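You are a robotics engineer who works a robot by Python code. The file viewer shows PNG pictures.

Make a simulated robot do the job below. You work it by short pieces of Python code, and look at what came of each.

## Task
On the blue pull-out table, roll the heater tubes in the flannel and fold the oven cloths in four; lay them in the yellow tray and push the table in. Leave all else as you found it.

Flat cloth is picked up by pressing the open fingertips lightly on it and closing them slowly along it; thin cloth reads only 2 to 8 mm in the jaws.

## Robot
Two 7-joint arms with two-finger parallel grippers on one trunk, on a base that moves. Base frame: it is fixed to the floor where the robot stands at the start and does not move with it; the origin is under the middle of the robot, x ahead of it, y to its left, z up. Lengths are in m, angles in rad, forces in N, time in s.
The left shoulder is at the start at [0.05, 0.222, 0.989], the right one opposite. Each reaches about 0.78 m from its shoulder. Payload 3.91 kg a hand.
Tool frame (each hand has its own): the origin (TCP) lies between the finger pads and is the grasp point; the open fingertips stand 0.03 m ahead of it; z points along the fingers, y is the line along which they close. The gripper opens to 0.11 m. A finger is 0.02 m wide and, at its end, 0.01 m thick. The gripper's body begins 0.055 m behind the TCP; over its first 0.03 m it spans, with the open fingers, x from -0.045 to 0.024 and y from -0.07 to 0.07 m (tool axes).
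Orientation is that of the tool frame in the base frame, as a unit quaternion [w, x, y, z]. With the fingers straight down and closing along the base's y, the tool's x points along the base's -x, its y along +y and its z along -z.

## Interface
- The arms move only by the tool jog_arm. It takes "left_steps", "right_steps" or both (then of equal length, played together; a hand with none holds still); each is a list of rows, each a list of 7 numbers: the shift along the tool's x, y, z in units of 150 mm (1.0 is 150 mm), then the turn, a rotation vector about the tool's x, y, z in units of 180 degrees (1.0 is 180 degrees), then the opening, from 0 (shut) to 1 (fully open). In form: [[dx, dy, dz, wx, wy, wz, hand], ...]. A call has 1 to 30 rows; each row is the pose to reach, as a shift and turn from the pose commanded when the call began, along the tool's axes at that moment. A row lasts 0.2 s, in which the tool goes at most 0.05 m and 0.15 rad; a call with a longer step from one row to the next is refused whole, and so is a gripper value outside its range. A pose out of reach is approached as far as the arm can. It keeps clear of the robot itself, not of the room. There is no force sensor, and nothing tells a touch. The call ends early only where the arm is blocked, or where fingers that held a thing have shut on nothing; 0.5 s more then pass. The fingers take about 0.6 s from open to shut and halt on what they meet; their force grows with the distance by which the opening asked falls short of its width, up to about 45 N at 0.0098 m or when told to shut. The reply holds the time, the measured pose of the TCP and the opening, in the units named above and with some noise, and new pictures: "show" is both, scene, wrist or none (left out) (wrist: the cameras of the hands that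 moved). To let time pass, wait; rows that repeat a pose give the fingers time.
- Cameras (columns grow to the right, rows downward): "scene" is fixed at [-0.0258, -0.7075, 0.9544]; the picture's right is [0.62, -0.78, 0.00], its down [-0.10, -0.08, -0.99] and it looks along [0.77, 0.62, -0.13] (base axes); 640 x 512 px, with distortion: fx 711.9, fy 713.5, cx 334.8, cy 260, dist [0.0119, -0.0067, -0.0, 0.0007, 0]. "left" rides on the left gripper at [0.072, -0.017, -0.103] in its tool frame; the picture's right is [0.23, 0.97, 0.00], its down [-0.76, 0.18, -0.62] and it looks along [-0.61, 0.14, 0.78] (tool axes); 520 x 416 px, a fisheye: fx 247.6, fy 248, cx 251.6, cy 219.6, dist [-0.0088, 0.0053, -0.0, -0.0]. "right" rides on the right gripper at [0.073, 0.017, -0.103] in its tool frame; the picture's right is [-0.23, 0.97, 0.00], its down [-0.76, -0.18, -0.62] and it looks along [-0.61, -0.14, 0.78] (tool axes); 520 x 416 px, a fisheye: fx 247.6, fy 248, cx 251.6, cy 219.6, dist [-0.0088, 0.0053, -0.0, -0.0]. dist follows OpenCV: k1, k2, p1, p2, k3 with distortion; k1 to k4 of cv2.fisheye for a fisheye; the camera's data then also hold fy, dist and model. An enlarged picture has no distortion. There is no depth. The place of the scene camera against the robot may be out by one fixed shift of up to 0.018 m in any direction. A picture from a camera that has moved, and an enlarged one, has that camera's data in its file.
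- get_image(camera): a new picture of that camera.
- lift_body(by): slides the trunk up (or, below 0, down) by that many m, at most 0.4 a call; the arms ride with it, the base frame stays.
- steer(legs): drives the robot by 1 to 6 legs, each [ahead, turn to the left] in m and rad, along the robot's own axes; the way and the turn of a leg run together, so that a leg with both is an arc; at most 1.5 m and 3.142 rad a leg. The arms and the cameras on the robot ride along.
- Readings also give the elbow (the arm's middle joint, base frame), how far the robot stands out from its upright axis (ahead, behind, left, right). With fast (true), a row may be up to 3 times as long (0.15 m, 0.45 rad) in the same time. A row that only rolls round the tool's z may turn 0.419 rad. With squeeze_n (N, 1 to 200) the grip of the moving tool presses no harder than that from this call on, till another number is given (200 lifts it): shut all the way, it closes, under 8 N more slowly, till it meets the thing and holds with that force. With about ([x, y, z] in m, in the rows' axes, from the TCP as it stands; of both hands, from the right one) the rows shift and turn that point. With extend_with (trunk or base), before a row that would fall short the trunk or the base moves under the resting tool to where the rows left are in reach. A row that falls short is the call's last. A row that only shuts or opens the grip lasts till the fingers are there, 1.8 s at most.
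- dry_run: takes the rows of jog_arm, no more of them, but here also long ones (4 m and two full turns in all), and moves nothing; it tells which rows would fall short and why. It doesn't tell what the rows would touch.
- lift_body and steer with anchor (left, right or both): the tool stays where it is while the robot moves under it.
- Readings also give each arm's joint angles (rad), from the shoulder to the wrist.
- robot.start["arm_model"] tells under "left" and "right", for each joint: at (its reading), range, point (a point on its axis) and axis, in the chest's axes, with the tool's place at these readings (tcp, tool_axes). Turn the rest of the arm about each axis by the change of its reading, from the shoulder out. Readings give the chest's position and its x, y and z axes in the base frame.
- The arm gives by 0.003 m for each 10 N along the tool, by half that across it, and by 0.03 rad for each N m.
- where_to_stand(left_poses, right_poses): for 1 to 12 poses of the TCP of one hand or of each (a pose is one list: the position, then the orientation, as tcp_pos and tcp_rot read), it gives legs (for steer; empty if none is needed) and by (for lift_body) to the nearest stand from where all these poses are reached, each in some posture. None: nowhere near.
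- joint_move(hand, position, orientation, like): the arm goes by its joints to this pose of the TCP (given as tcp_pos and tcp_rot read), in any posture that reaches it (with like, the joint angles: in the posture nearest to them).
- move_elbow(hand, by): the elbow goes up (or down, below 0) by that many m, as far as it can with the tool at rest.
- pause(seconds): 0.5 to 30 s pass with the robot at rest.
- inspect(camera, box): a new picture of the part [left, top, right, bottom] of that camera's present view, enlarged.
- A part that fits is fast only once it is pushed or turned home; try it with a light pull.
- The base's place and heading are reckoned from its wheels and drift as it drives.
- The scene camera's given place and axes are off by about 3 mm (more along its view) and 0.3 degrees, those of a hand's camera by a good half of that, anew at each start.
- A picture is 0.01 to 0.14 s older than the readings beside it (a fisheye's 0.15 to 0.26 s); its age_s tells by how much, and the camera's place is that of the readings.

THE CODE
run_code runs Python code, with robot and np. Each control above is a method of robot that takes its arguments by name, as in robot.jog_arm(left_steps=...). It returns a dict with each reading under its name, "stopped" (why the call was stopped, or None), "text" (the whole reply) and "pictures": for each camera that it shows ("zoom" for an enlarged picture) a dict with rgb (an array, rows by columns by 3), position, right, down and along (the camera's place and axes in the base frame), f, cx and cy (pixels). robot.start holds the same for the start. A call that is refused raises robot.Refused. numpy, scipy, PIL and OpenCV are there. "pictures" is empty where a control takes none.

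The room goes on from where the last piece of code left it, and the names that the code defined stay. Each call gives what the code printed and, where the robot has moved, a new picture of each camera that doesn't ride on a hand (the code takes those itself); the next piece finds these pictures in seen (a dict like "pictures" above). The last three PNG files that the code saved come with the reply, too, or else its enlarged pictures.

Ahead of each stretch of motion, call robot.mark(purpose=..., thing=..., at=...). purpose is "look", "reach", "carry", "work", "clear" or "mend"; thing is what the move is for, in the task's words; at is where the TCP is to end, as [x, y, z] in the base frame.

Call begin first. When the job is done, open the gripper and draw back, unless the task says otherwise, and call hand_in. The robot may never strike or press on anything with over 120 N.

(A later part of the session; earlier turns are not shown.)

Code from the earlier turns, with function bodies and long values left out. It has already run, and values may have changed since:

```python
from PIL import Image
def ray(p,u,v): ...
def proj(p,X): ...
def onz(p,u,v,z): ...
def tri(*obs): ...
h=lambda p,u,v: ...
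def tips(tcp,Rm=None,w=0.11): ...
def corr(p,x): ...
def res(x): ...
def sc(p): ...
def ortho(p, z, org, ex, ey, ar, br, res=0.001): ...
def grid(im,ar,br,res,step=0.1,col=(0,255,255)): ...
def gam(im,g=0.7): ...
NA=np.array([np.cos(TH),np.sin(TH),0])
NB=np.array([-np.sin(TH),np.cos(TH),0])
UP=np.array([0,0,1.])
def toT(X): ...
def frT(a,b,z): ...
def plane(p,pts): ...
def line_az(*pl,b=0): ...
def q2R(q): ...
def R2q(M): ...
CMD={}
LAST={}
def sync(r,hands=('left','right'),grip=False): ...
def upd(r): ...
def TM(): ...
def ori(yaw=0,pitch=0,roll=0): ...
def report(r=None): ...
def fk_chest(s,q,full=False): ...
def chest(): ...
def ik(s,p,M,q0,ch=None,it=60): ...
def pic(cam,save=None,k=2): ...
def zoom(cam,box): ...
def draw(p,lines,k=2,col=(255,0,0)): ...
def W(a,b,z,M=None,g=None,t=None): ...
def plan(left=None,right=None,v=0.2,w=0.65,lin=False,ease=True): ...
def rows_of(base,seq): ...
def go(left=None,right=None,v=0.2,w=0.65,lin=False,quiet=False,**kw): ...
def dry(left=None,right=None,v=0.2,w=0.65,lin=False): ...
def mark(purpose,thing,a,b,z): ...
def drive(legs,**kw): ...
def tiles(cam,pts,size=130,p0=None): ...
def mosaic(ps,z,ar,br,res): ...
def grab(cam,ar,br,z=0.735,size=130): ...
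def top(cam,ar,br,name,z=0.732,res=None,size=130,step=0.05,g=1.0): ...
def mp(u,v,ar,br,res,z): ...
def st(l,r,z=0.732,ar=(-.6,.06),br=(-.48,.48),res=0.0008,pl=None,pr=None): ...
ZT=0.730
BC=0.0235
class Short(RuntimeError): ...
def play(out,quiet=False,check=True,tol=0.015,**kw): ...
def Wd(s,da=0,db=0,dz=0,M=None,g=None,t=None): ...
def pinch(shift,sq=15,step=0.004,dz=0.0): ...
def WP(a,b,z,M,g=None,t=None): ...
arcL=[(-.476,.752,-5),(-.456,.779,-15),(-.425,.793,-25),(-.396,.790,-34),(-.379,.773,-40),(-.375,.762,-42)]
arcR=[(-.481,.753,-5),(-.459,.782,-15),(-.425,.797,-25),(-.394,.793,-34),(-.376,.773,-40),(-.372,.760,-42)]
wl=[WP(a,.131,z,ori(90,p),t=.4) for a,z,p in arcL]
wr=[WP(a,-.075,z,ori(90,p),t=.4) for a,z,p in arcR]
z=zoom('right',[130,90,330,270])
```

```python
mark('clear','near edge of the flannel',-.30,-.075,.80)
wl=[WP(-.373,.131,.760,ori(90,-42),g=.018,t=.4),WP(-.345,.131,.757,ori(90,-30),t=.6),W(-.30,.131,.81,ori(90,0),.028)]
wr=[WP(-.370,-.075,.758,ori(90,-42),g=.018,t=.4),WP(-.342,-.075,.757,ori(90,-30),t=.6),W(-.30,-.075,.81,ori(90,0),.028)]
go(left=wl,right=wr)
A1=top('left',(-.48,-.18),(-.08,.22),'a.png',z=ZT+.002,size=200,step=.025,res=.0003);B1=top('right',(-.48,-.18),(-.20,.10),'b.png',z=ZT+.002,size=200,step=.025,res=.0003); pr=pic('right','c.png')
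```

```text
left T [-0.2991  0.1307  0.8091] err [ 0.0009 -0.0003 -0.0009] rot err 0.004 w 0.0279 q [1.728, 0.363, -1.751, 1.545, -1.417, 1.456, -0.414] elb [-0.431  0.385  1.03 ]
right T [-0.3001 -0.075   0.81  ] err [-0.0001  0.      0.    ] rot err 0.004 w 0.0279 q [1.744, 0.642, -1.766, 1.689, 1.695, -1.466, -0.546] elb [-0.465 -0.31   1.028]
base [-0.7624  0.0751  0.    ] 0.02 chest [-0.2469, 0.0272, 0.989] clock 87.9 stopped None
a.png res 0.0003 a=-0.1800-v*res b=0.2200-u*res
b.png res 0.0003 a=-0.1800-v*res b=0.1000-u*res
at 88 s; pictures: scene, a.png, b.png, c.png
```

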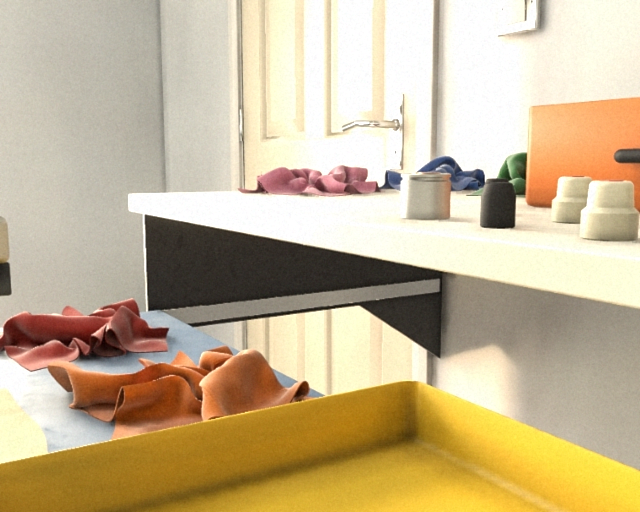

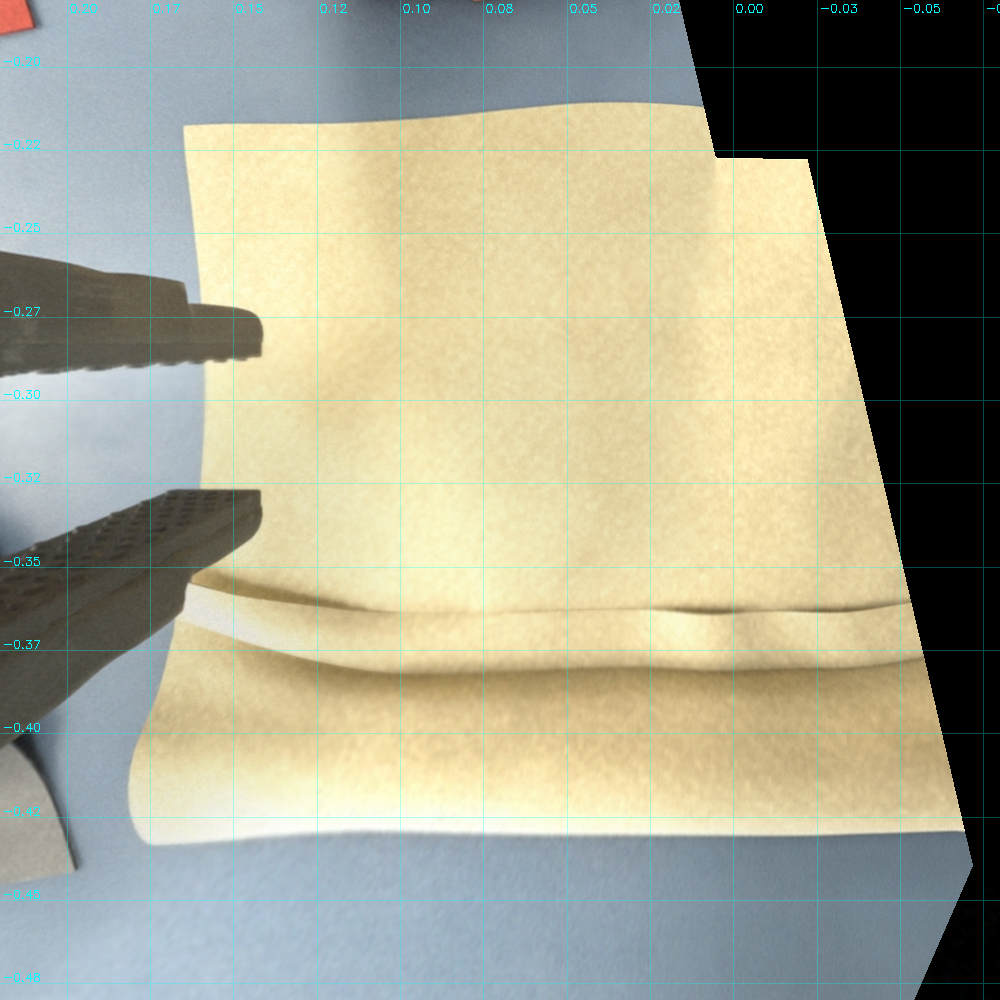

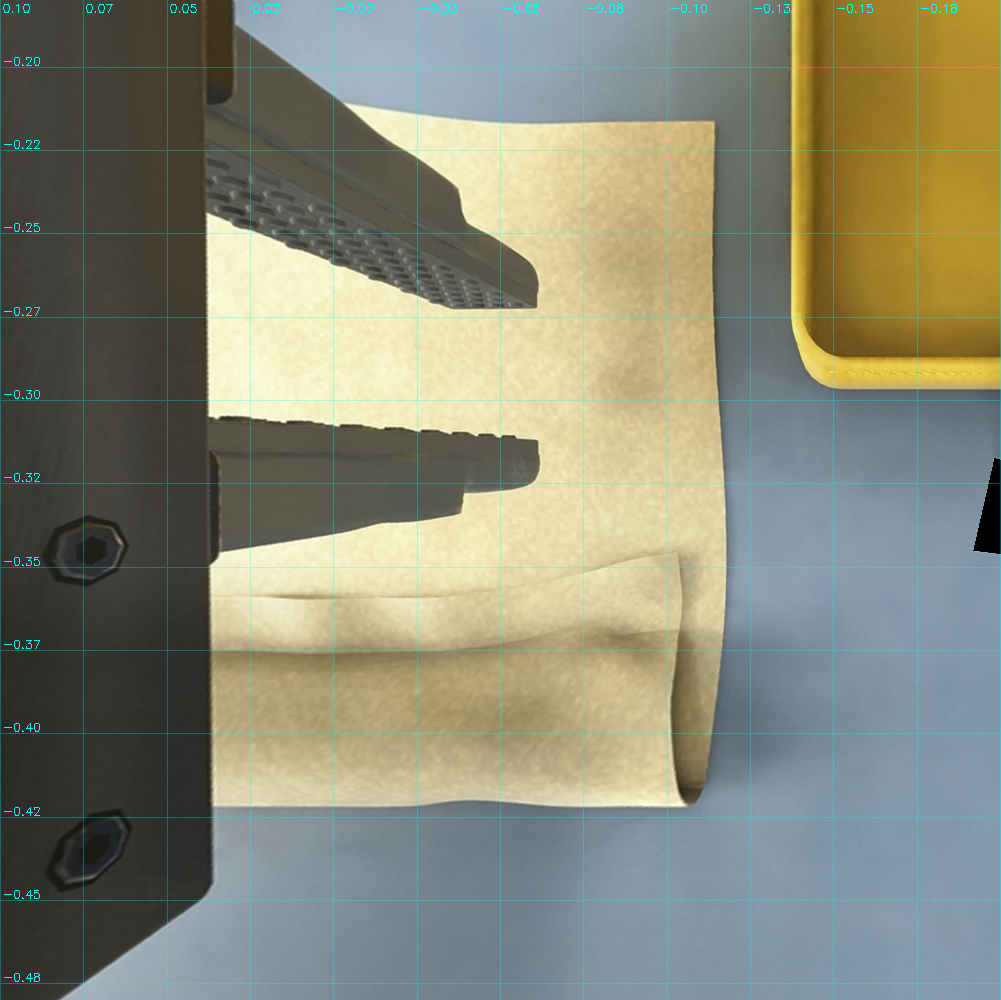

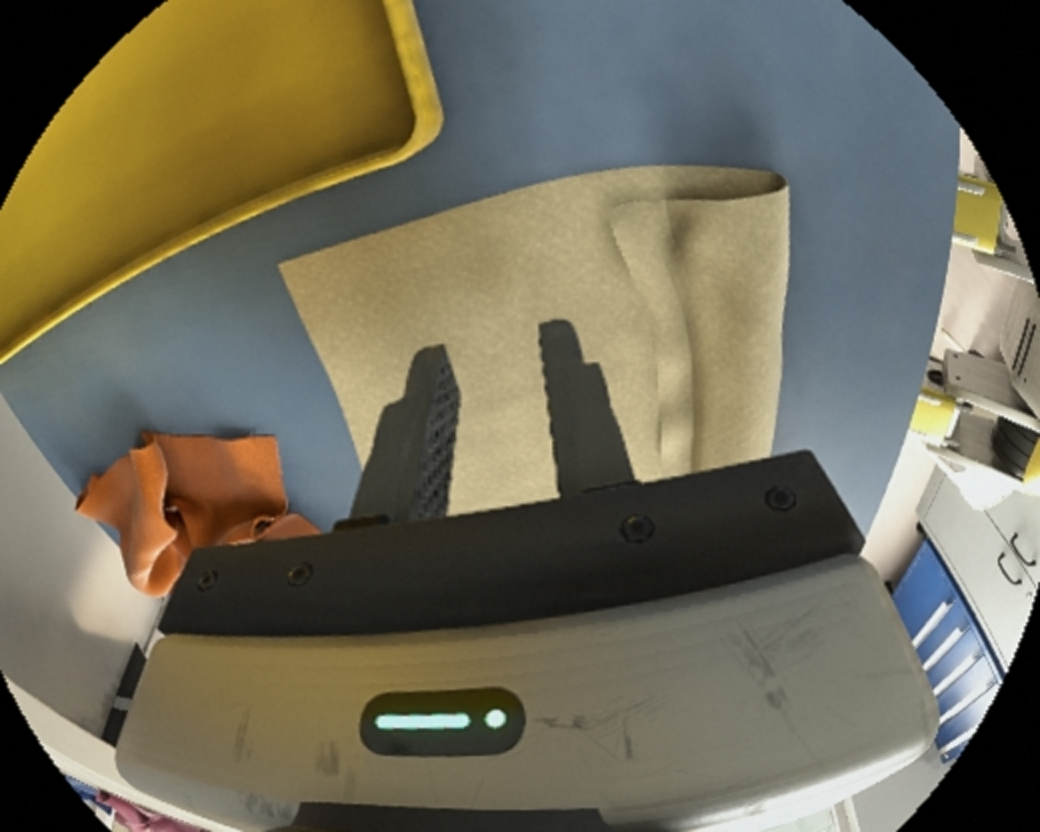

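```python
mark('reach','far edge of the flannel',-.2365,-.075,.759)
go(left=[W(-.240,.131,.785),W(-.237,.131,.7592,t=.4)],right=[W(-.240,-.075,.785),W(-.236,-.075,.7592,t=.4)],quiet=True)
mark('work','wind the flannel round the heater tubes',-.478,-.075,.768)
pinch({'left':(-.011,0),'right':(-.011,0)})
assert min(LAST['left_gripper_width'],LAST['right_gripper_width'])>0.001
arc=[(-.258,.770),(-.290,.820),(-.340,.853),(-.390,.861),(-.445,.843),(-.476,.807),(-.484,.770),(-.478,.738)]
wl=[WP(a,.131,z,ori(90,0),t=.4) for a,z in arc]; wr=[WP(a,-.075,z,ori(90,0),t=.4) for a,z in arc]
go(left=wl[:4],right=wr[:4])
pl=pic('left','a.png'); pr=pic('right','b.png')
```

```text
left T [-0.2468  0.1298  0.7613] err [ 0.0012 -0.0012  0.0021] rot err 0.007 w 0.0015 q [1.616, 0.262, -1.78, 1.262, -1.473, 1.393, -0.585] elb [-0.421  0.356  0.999]
right T [-0.2469 -0.0742  0.7612] err [0.0001 0.0008 0.002 ] rot err 0.007 w 0.0018 q [1.627, 0.52, -1.789, 1.403, 1.648, -1.391, -0.703] elb [-0.444 -0.278  1.001]
base [-0.7625  0.0751  0.    ] 0.02 chest [-0.2476, 0.0274, 0.9898] clock 91.0 stopped None
left T [-0.3891  0.1301  0.8901] err [ 0.0009 -0.0009 -0.0009] rot err 0.006 w 0.0018 q [1.904, 0.457, -1.642, 1.888, -1.264, 1.555, -0.161] elb [-0.453  0.411  1.079]
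right T [-0.39   -0.0757  0.8909] err [-0.     -0.0007 -0.0001] rot err 0.007 w 0.002 q [1.925, 0.78, -1.667, 2.03, 1.868, -1.595, -0.333] elb [-0.501 -0.343  1.067]
base [-0.7624  0.0751  0.    ] 0.02 chest [-0.2469, 0.0271, 0.9908] clock 93.2 stopped None
at 94 s; pictures: scene, a.png, b.png
```

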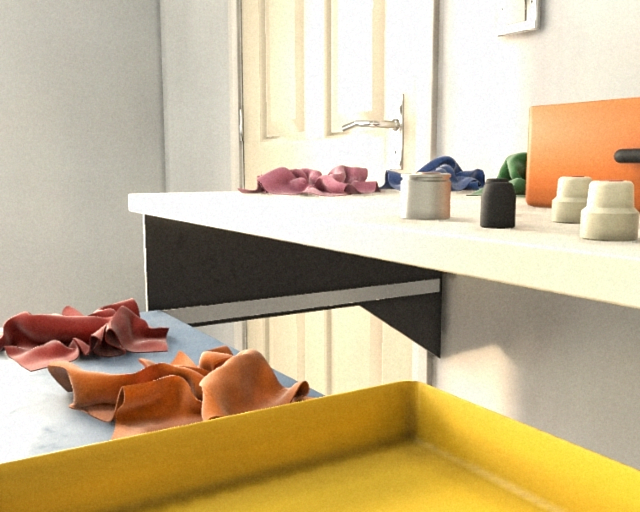

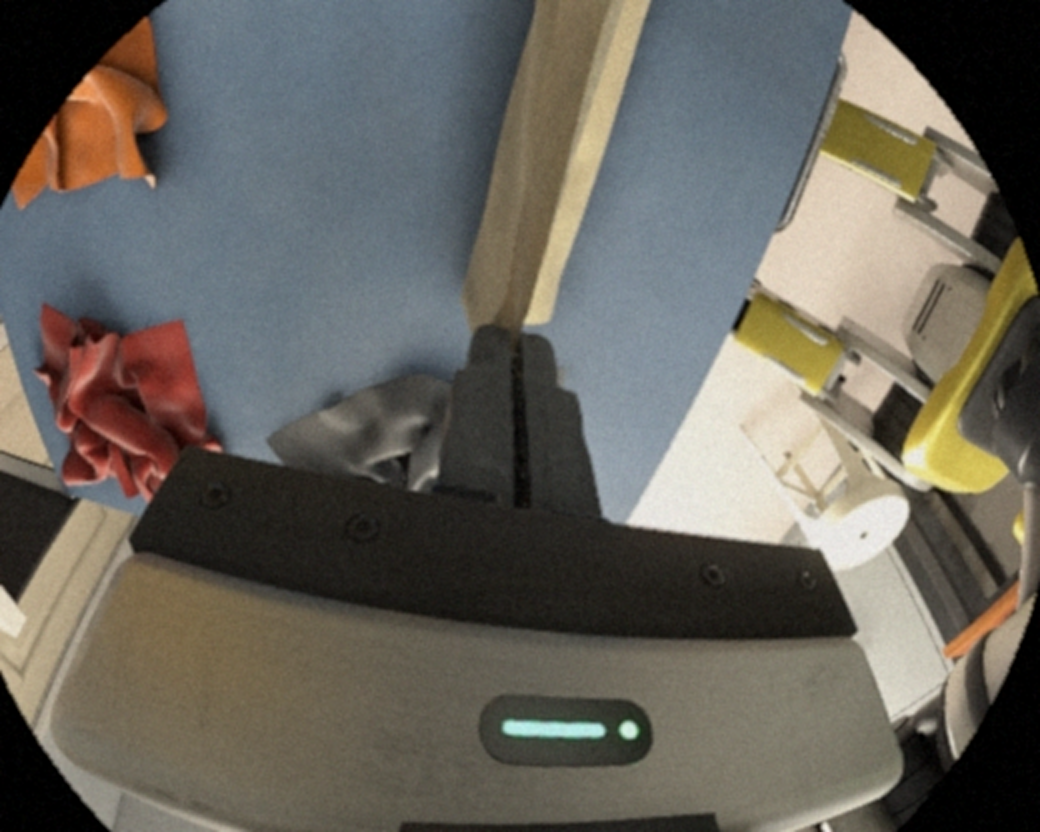

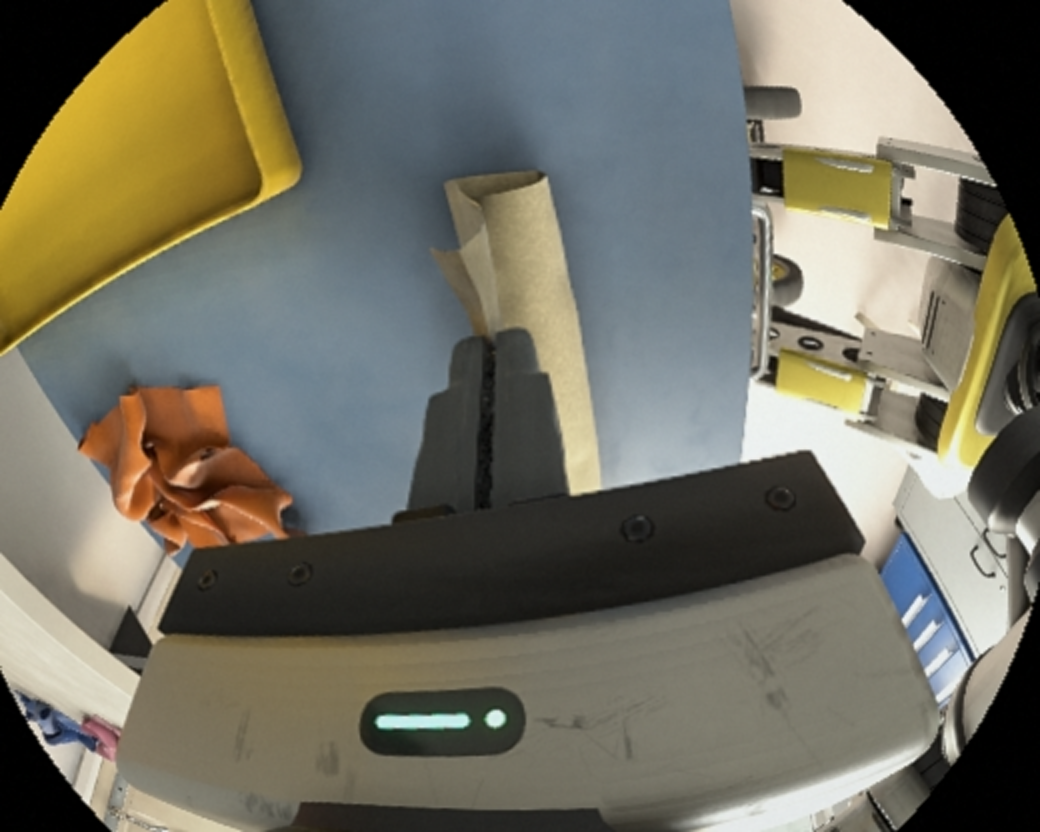

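```python
go(left=wl[4:],right=wr[4:])
z=zoom('right',[100,60,330,260]); Image.fromarray(z['rgb']).resize((1040,1040)).save('c.png')
A1=top('left',(-.55,-.33),(-.08,.22),'a.png',z=ZT+.002,size=200,step=.025,res=.0003);B1=top('right',(-.55,-.33),(-.20,.10),'b.png',z=ZT+.002,size=200,step=.025,res=.0003)
```

```text
left T [-0.4779  0.1314  0.7674] err [ 0.0001  0.0004 -0.0006] rot err 0.005 w 0.0018 q [1.735, 0.443, -1.848, 2.243, -1.58, 1.319, 0.202] elb [-0.44   0.407  1.03 ]
right T [-0.4792 -0.0754  0.768 ] err [-0.0012 -0.0004  0.    ] rot err 0.007 w 0.002 q [1.707, 0.852, -1.854, 2.409, 1.499, -1.381, -0.023] elb [-0.503 -0.358  1.013]
base [-0.7625  0.0751  0.    ] 0.02 chest [-0.2472, 0.0273, 0.9901] clock 95.6 stopped None
a.png res 0.0003 a=-0.3300-v*res b=0.2200-u*res
b.png res 0.0003 a=-0.3300-v*res b=0.1000-u*res
at 96 s; pictures: scene, c.png, a.png, b.png
```

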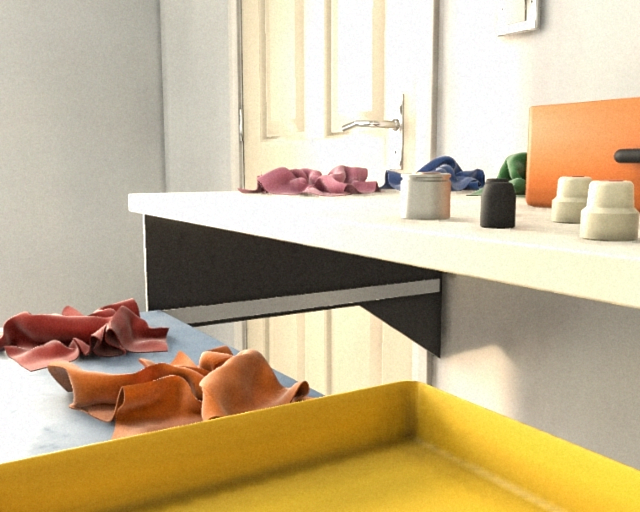

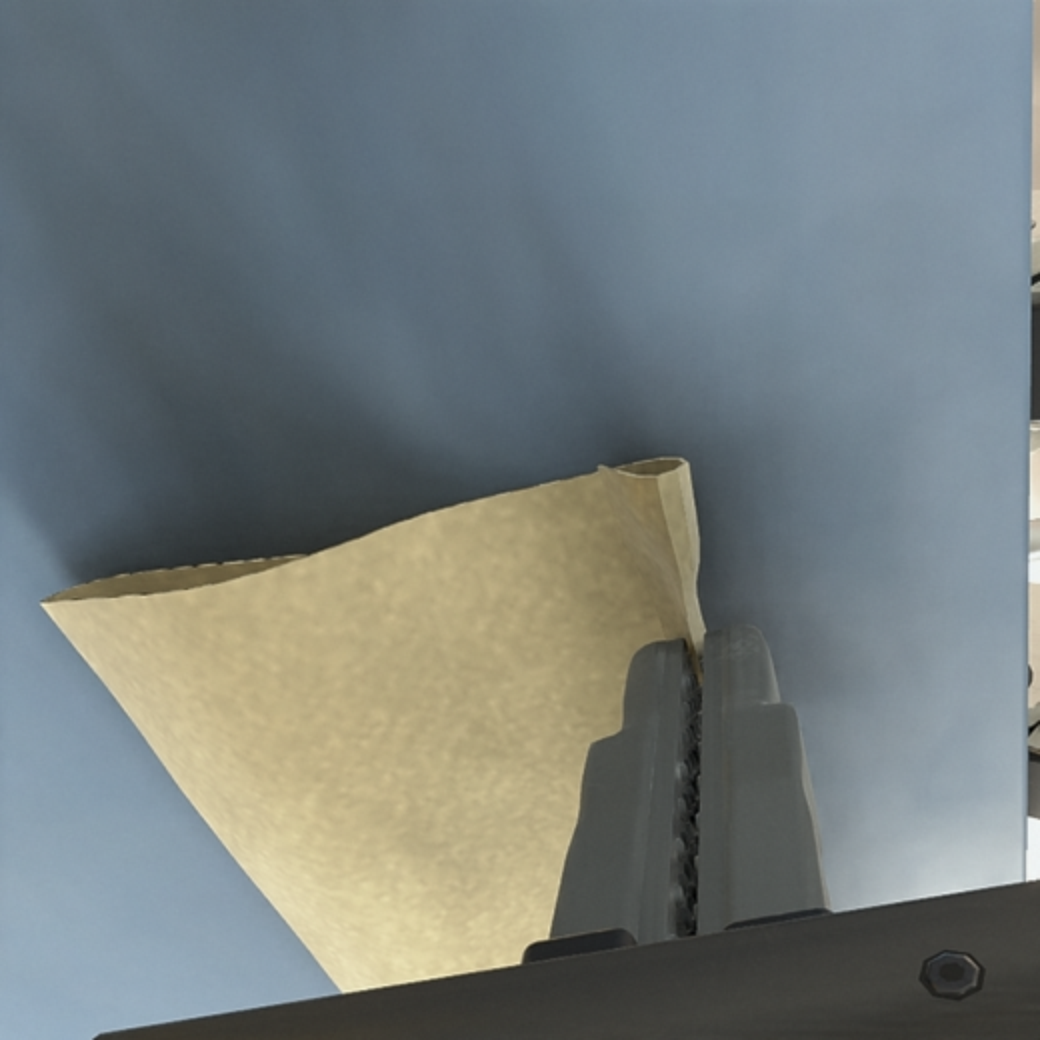

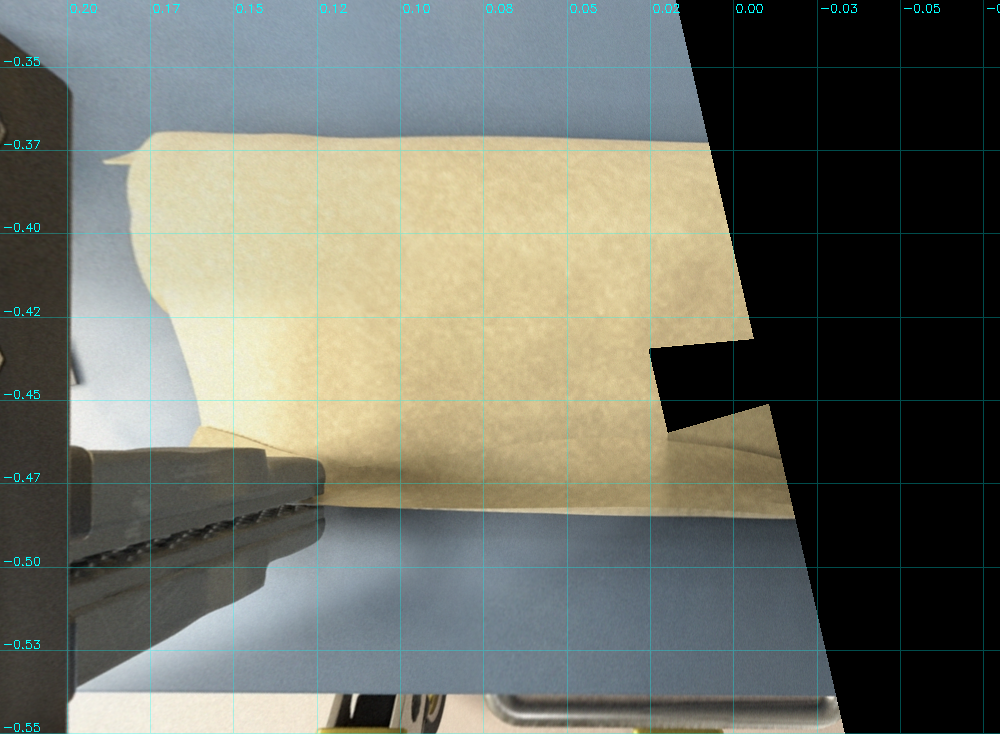

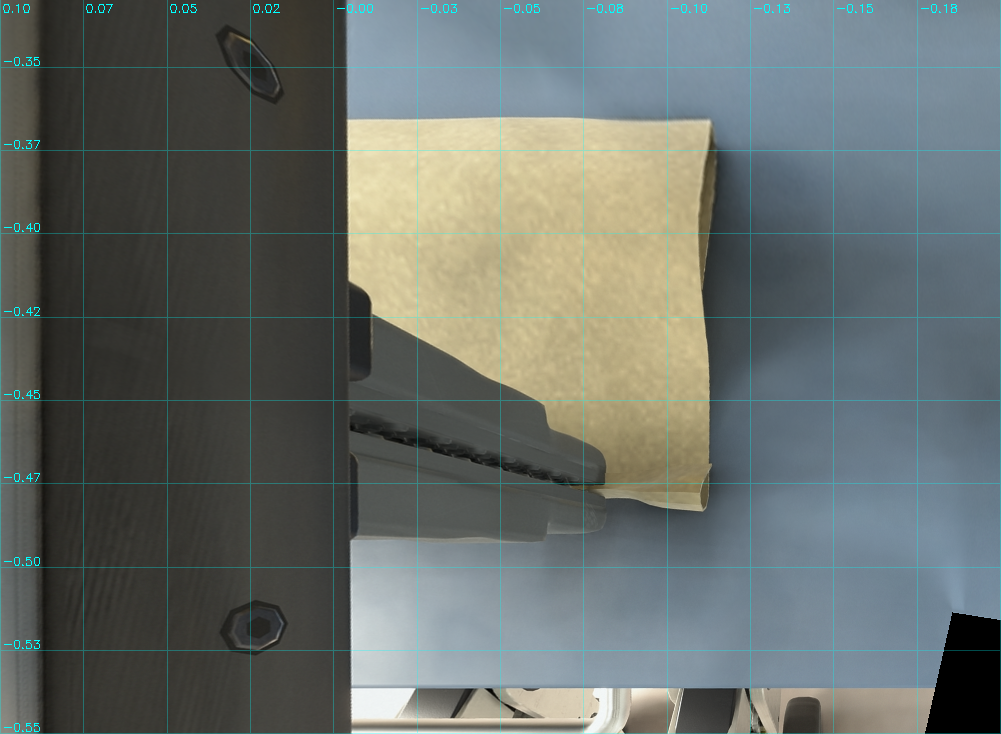

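```python
mark('clear','far edge of the flannel',-.495,-.075,.80)
go(left=[W(-.480,.131,.766,g=.018,t=.4),W(-.503,.131,.765,t=.4),W(-.495,.135,.81,t=.4)],right=[W(-.480,-.075,.766,g=.018,t=.4),W(-.503,-.075,.765,t=.4),W(-.490,-.075,.81,t=.4)],quiet=True)
mark('reach','flannel roll',-.41,-.02,.83)
go(left=[W(-.42,.27,.88,ori(60))],right=[W(-.41,-.02,.83,ori(90),.066)])
A1=top('left',(-.55,-.33),(-.08,.22),'a.png',z=ZT+.002,size=200,step=.025,res=.0003);B1=top('right',(-.55,-.33),(-.20,.10),'b.png',z=ZT+.002,size=200,step=.025,res=.0003); pl=pic('left','c.png')
```

```text
left T [-0.4186  0.2696  0.8804] err [ 0.0014 -0.0004  0.0004] rot err 0.007 w 0.0183 q [1.925, 0.967, -1.672, 2.178, -1.299, 1.616, -0.894] elb [-0.54   0.531  1.053]
right T [-0.4103 -0.0199  0.8303] err [-0.0003  0.0001  0.0003] rot err 0.007 w 0.0662 q [1.82, 0.607, -1.735, 2.082, 1.744, -1.459, -0.127] elb [-0.464 -0.301  1.05 ]
base [-0.7625  0.0751  0.    ] 0.02 chest [-0.2471, 0.027, 0.99] clock 99.0 stopped None
a.png res 0.0003 a=-0.3300-v*res b=0.2200-u*res
b.png res 0.0003 a=-0.3300-v*res b=0.1000-u*res
at 99 s; pictures: scene, a.png, b.png, c.png
```

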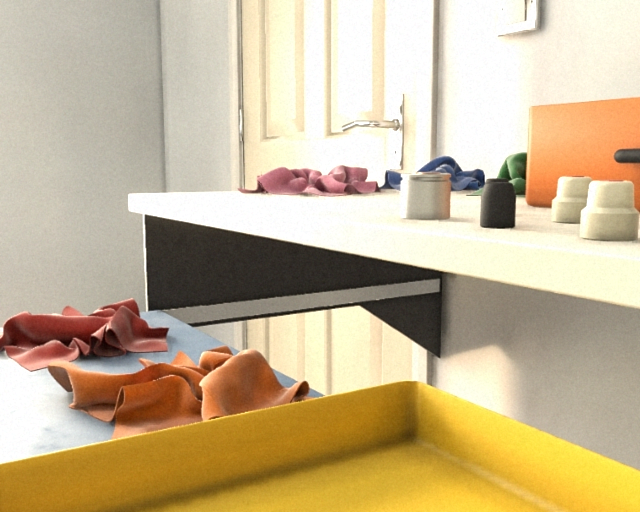

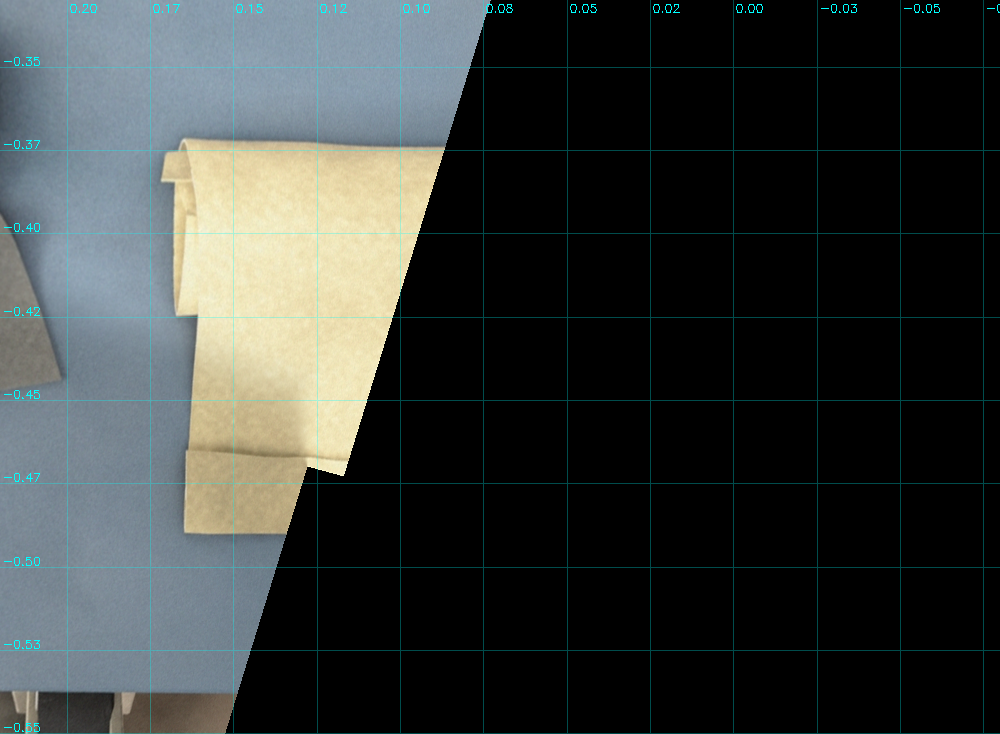

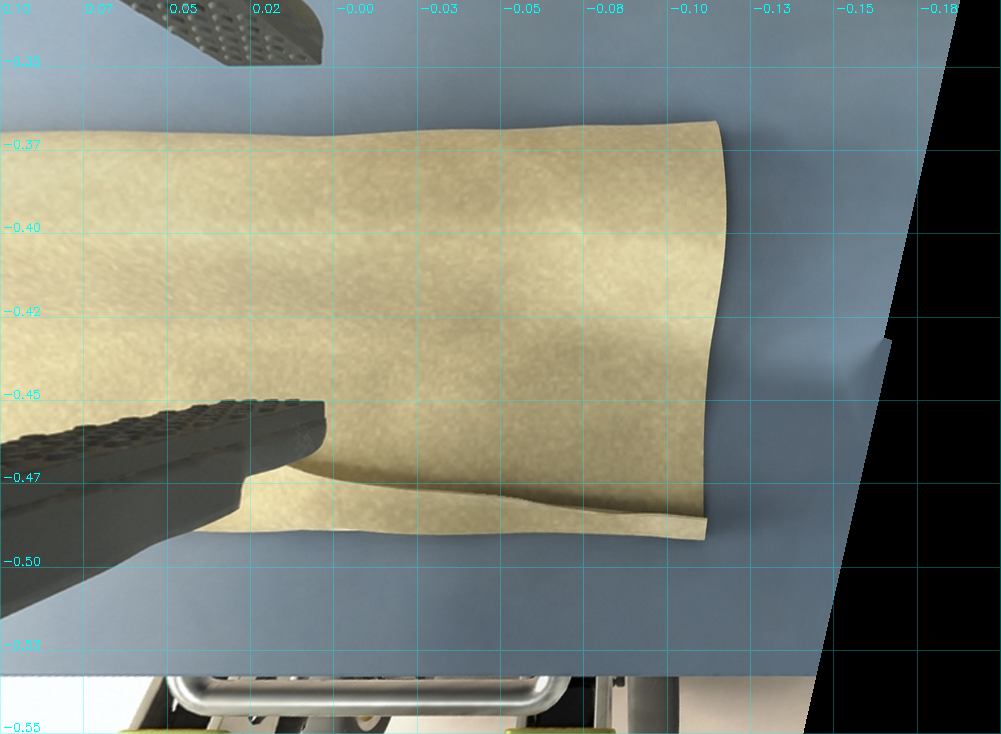

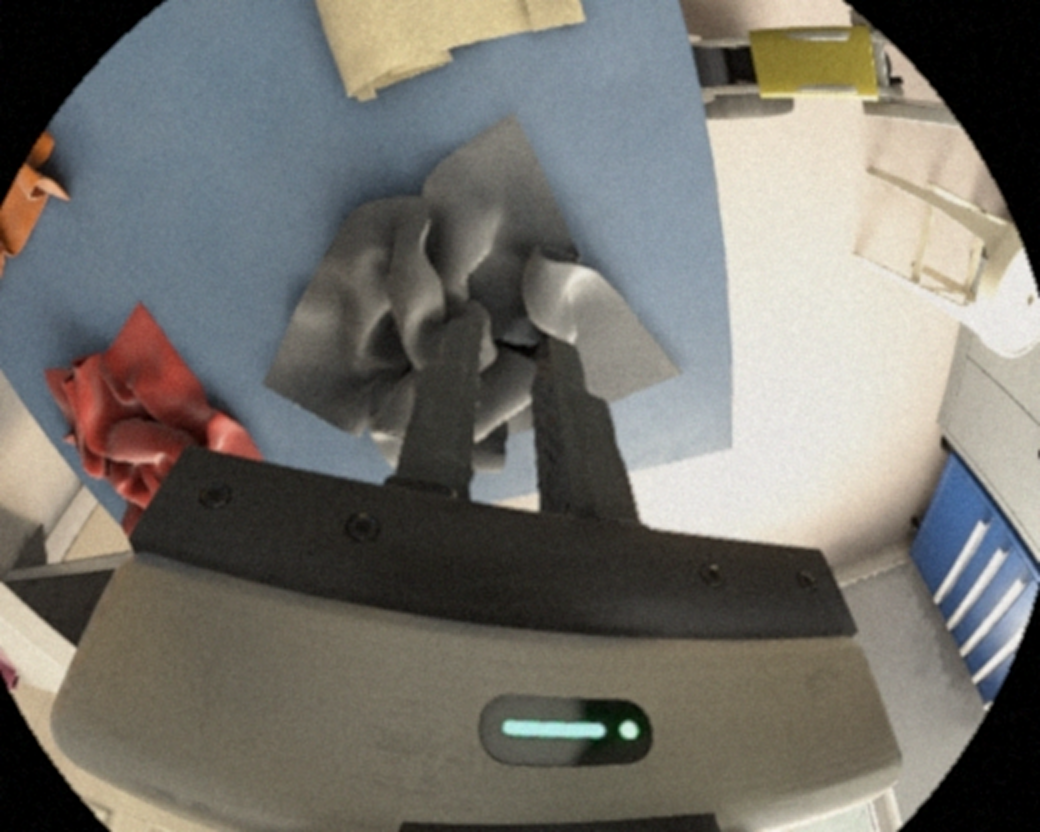

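```python
mark('reach','flannel roll',-.400,BC,.763)
go(right=[W(-.400,BC,.805,g=.074),W(-.400,BC,.7630,t=.8)],quiet=True)
go(right=[Wd('right',g=.04,t=1.0),Wd('right',g=.016,t=.8)],squeeze_n=14)
assert .026<LAST['right_gripper_width']<.045
mark('carry','flannel roll to the yellow tray',-.135,-.186,.767)
go(right=[W(-.400,BC,.80,t=.6),W(-.395,BC-.01,.86,t=.6)])
pl=pic('left','a.png'); pr=pic('right','b.png')
```

```text
left T [-0.4191  0.2693  0.8798] err [ 0.0009 -0.0007 -0.0002] rot err 0.007 w 0.0183 q [1.922, 0.965, -1.676, 2.182, -1.306, 1.613, -0.888] elb [-0.538  0.53   1.054]
right T [-0.4005  0.0232  0.7648] err [-0.0005 -0.0003  0.0018] rot err 0.008 w 0.0288 q [1.686, 0.438, -1.82, 1.965, 1.592, -1.347, -0.063] elb [-0.436 -0.256  1.019]
base [-0.7624  0.0751  0.    ] 0.02 chest [-0.2472, 0.0273, 0.9916] clock 104.4 stopped None
STOPPED stopped in row 5 (right hand): the held thing left the tool; the commanded pose is now the measured one ['stopped in row 5 (right hand): the held thing left the tool; the commanded pose is now the measured one'] {'right': np.float64(0.03409805964451277)}
left T [-0.4189  0.2692  0.88  ] err [ 0.0011 -0.0008  0.    ] rot err 0.007 w 0.0183 q [1.923, 0.965, -1.676, 2.182, -1.306, 1.613, -0.888] elb [-0.538  0.53   1.054]
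right T [-0.3994  0.0194  0.8267] err [-0.0044  0.0059 -0.0333] rot err 0.003 w 0.0169 q [1.784, 0.469, -1.714, 1.974, 1.728, -1.456, -0.087] elb [-0.444 -0.264  1.047]
base [-0.7625  0.0751  0.    ] 0.02 chest [-0.2471, 0.0272, 0.9915] clock 105.7 stopped stopped in row 5 (right hand): the held thing left the tool; the commanded pose is now the measured one
Traceback (most recent call last):
  File "code33", line 7, in <module>
    go(right=[W(-.400,BC,.80,t=.6),W(-.395,BC-.01,.86,t=.6)])
    ~~^^^^^^^^^^^^^^^^^^^^^^^^^^^^^^^^^^^^^^^^^^^^^^^^^^^^^^^
  File "code9", line 57, in go
    return play(plan(left,right,v,w,lin),quiet=quiet,**kw)
  File "code21", line 17, in play
    print('STOPPED',r['stopped'],extra,errs); report(); sync(r,list(out)); raise Short('stopped')
                                                                           ^^^^^^^^^^^^^^^^^^^^^^
Short: stopped
at 106 s; pictures: scene
```

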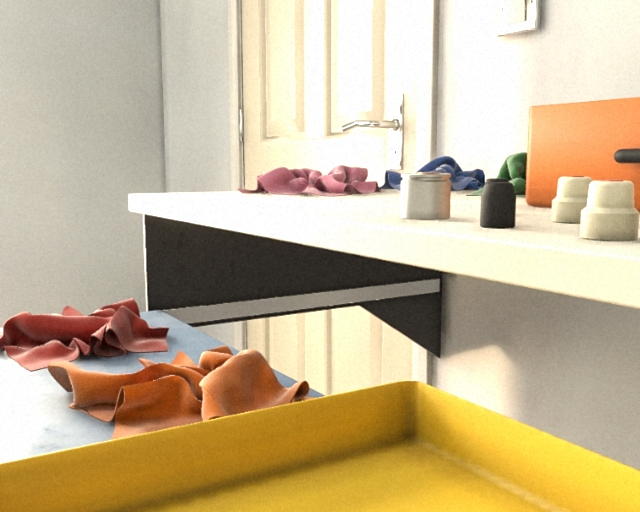

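```python
pl=pic('left','a.png'); pr=pic('right','b.png')
z=zoom('right',[130,0,370,260]); Image.fromarray(z['rgb']).resize((1040,1040)).save('c.png')
```

```text
at 106 s; pictures: a.png, b.png, c.png
```

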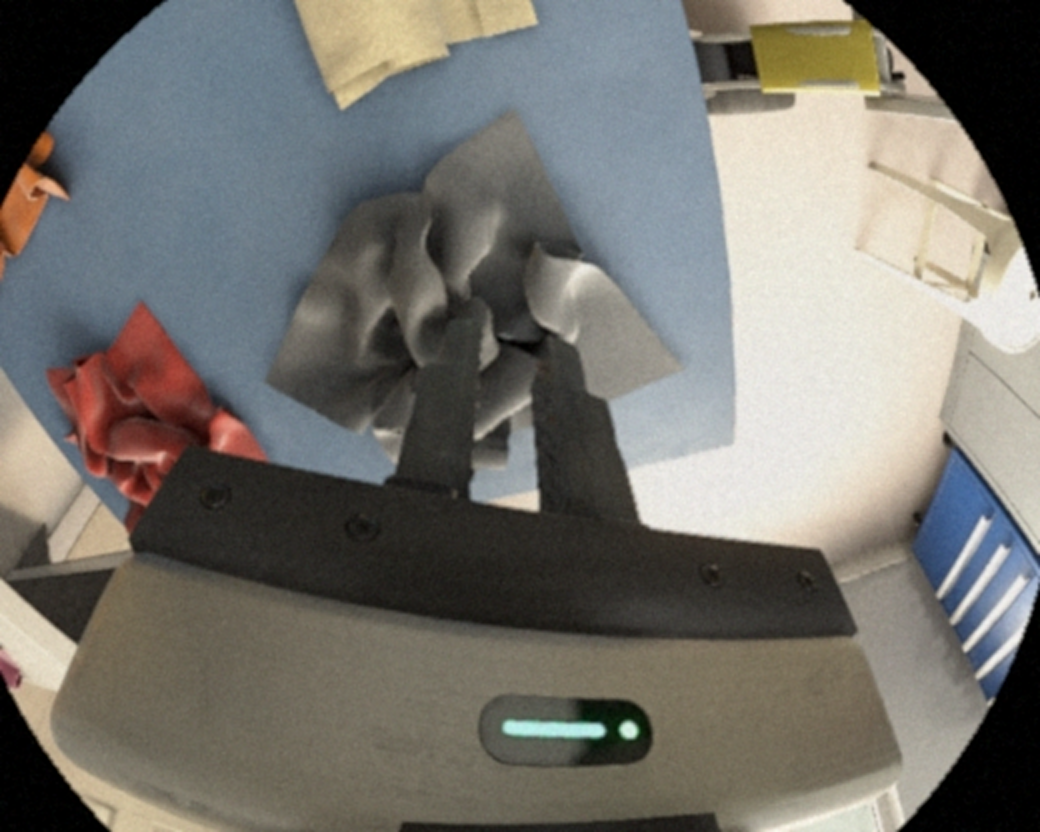

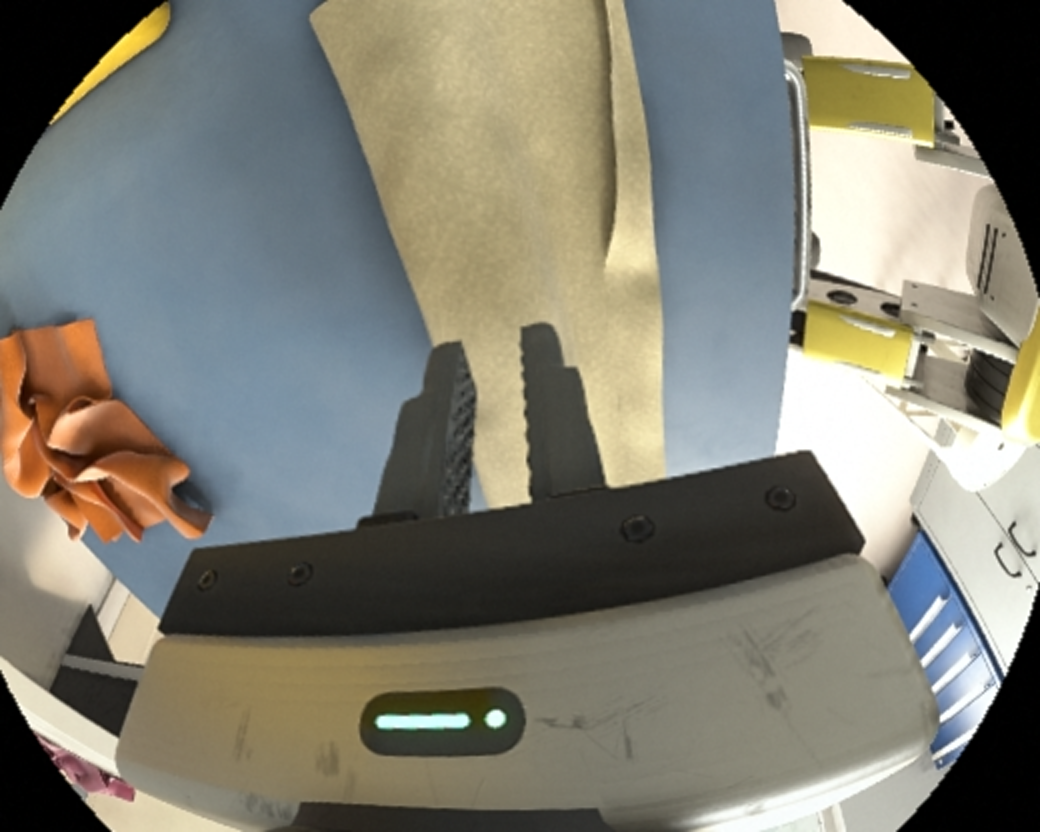

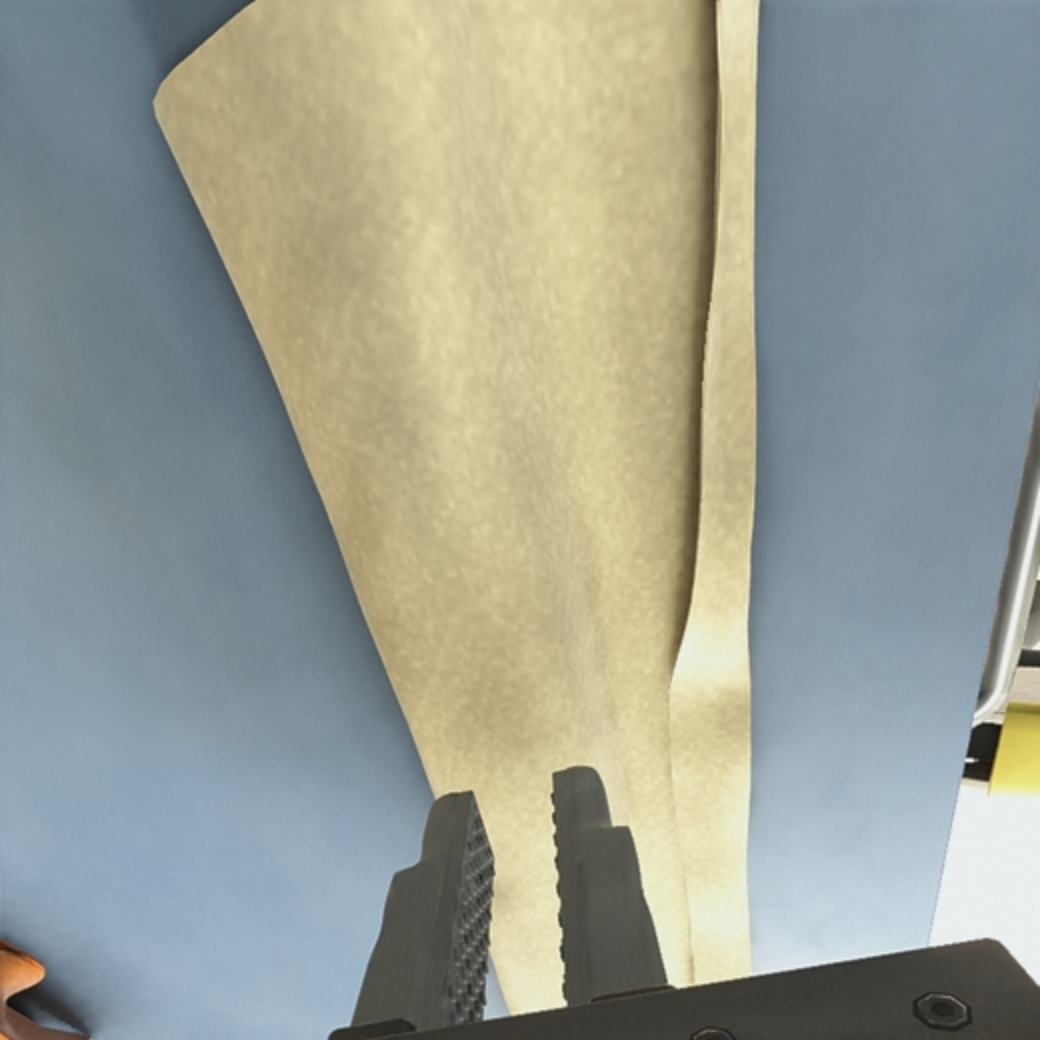

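```python
A1=top('left',(-.52,-.32),(.0,.22),'a.png',z=ZT+.002,size=120,step=.025,res=.00025);B1=top('right',(-.52,-.32),(-.16,.16),'b.png',z=ZT+.002,size=200,step=.025,res=.0003)
z=zoom('left',[130,0,280,70]); Image.fromarray(z['rgb']).resize((1040,1040)).save('c.png')
```

```text
a.png res 0.00025 a=-0.3200-v*res b=0.2200-u*res
b.png res 0.0003 a=-0.3200-v*res b=0.1600-u*res
at 106 s; pictures: a.png, b.png, c.png
```

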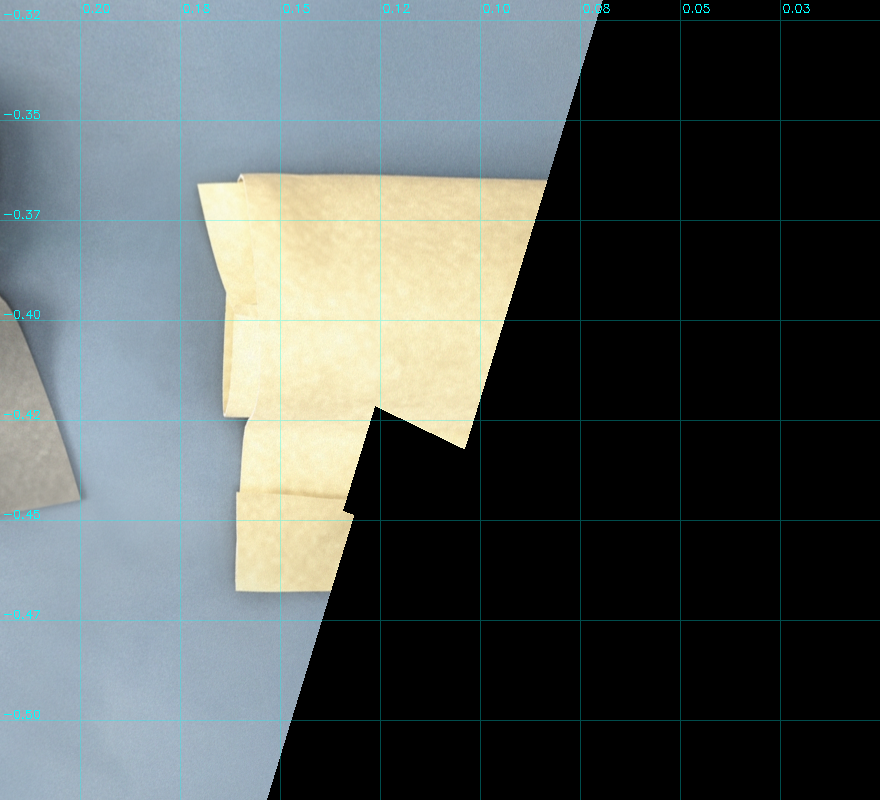

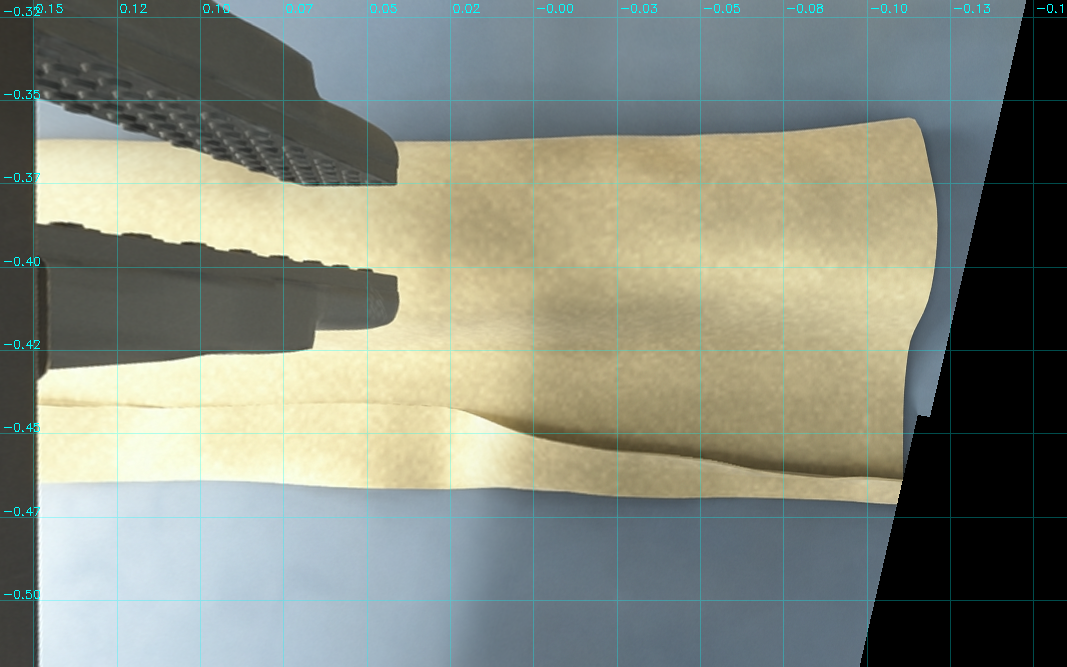

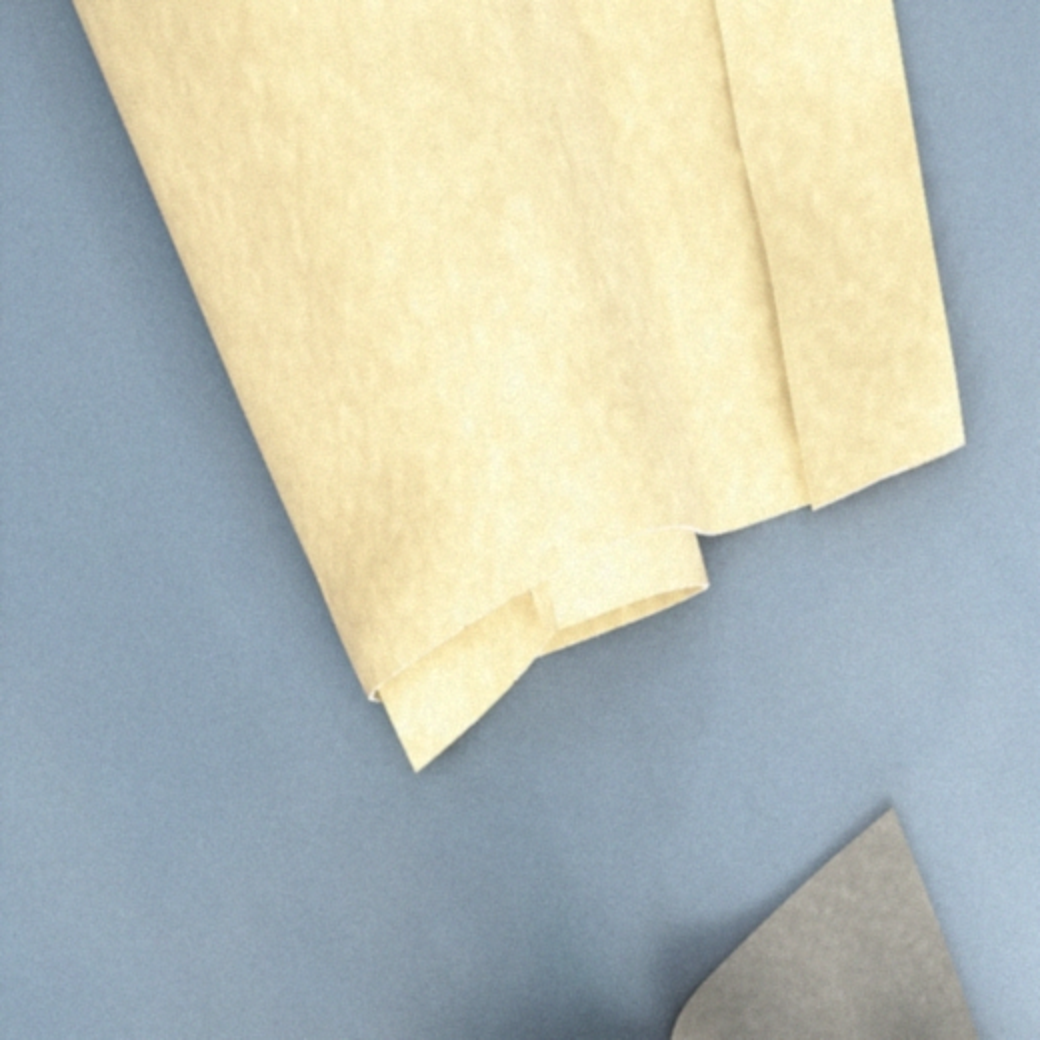

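```python
mark('mend','flannel roll: grip it deeper',-.400,BC,.759)
Mg=ori(90,-1)
go(right=[W(-.391,BC,.79,Mg,g=.074,t=.8),W(-.391,BC,.7585,t=.8)])
p0,M,g0=CMD['right']; seq=[]
for i in range(1,11):
    f=i/10; seq.append([p0-0.009*f*NA,M,(0.074-0.044*f)/0.11])
seq+=[[seq[-1][0],M,g/0.11] for g in(.022,.012,0,0)]
play({'right':seq},squeeze_n=18)
z=zoom('right',[130,0,370,260]); Image.fromarray(z['rgb']).resize((1040,1040)).save('c.png'); pl=pic('left','a.png')
```

```text
left T [-0.4191  0.2693  0.88  ] err [ 0.0009 -0.0007  0.    ] rot err 0.007 w 0.0183 q [1.922, 0.965, -1.676, 2.182, -1.306, 1.613, -0.888] elb [-0.538  0.53   1.054]
right T [-0.391   0.0235  0.7607] err [ 0.     -0.      0.0022] rot err 0.007 w 0.0735 q [1.648, 0.44, -1.794, 1.918, 1.587, -1.363, -0.103] elb [-0.436 -0.256  1.009]
base [-0.7625  0.0751  0.    ] 0.02 chest [-0.2473, 0.0273, 0.9916] clock 108.3 stopped None
left T [-0.4191  0.2693  0.88  ] err [ 0.0009 -0.0007  0.    ] rot err 0.006 w 0.0183 q [1.923, 0.965, -1.676, 2.182, -1.306, 1.613, -0.888] elb [-0.538  0.53   1.054]
right T [-0.3997  0.0241  0.7608] err [0.0003 0.0006 0.0023] rot err 0.005 w 0.0317 q [1.648, 0.442, -1.794, 1.951, 1.581, -1.367, -0.072] elb [-0.436 -0.256  1.009]
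base [-0.7624  0.0751  0.    ] 0.02 chest [-0.2472, 0.0273, 0.9916] clock 117.7 stopped None
at 118 s; pictures: scene, c.png, a.png
```

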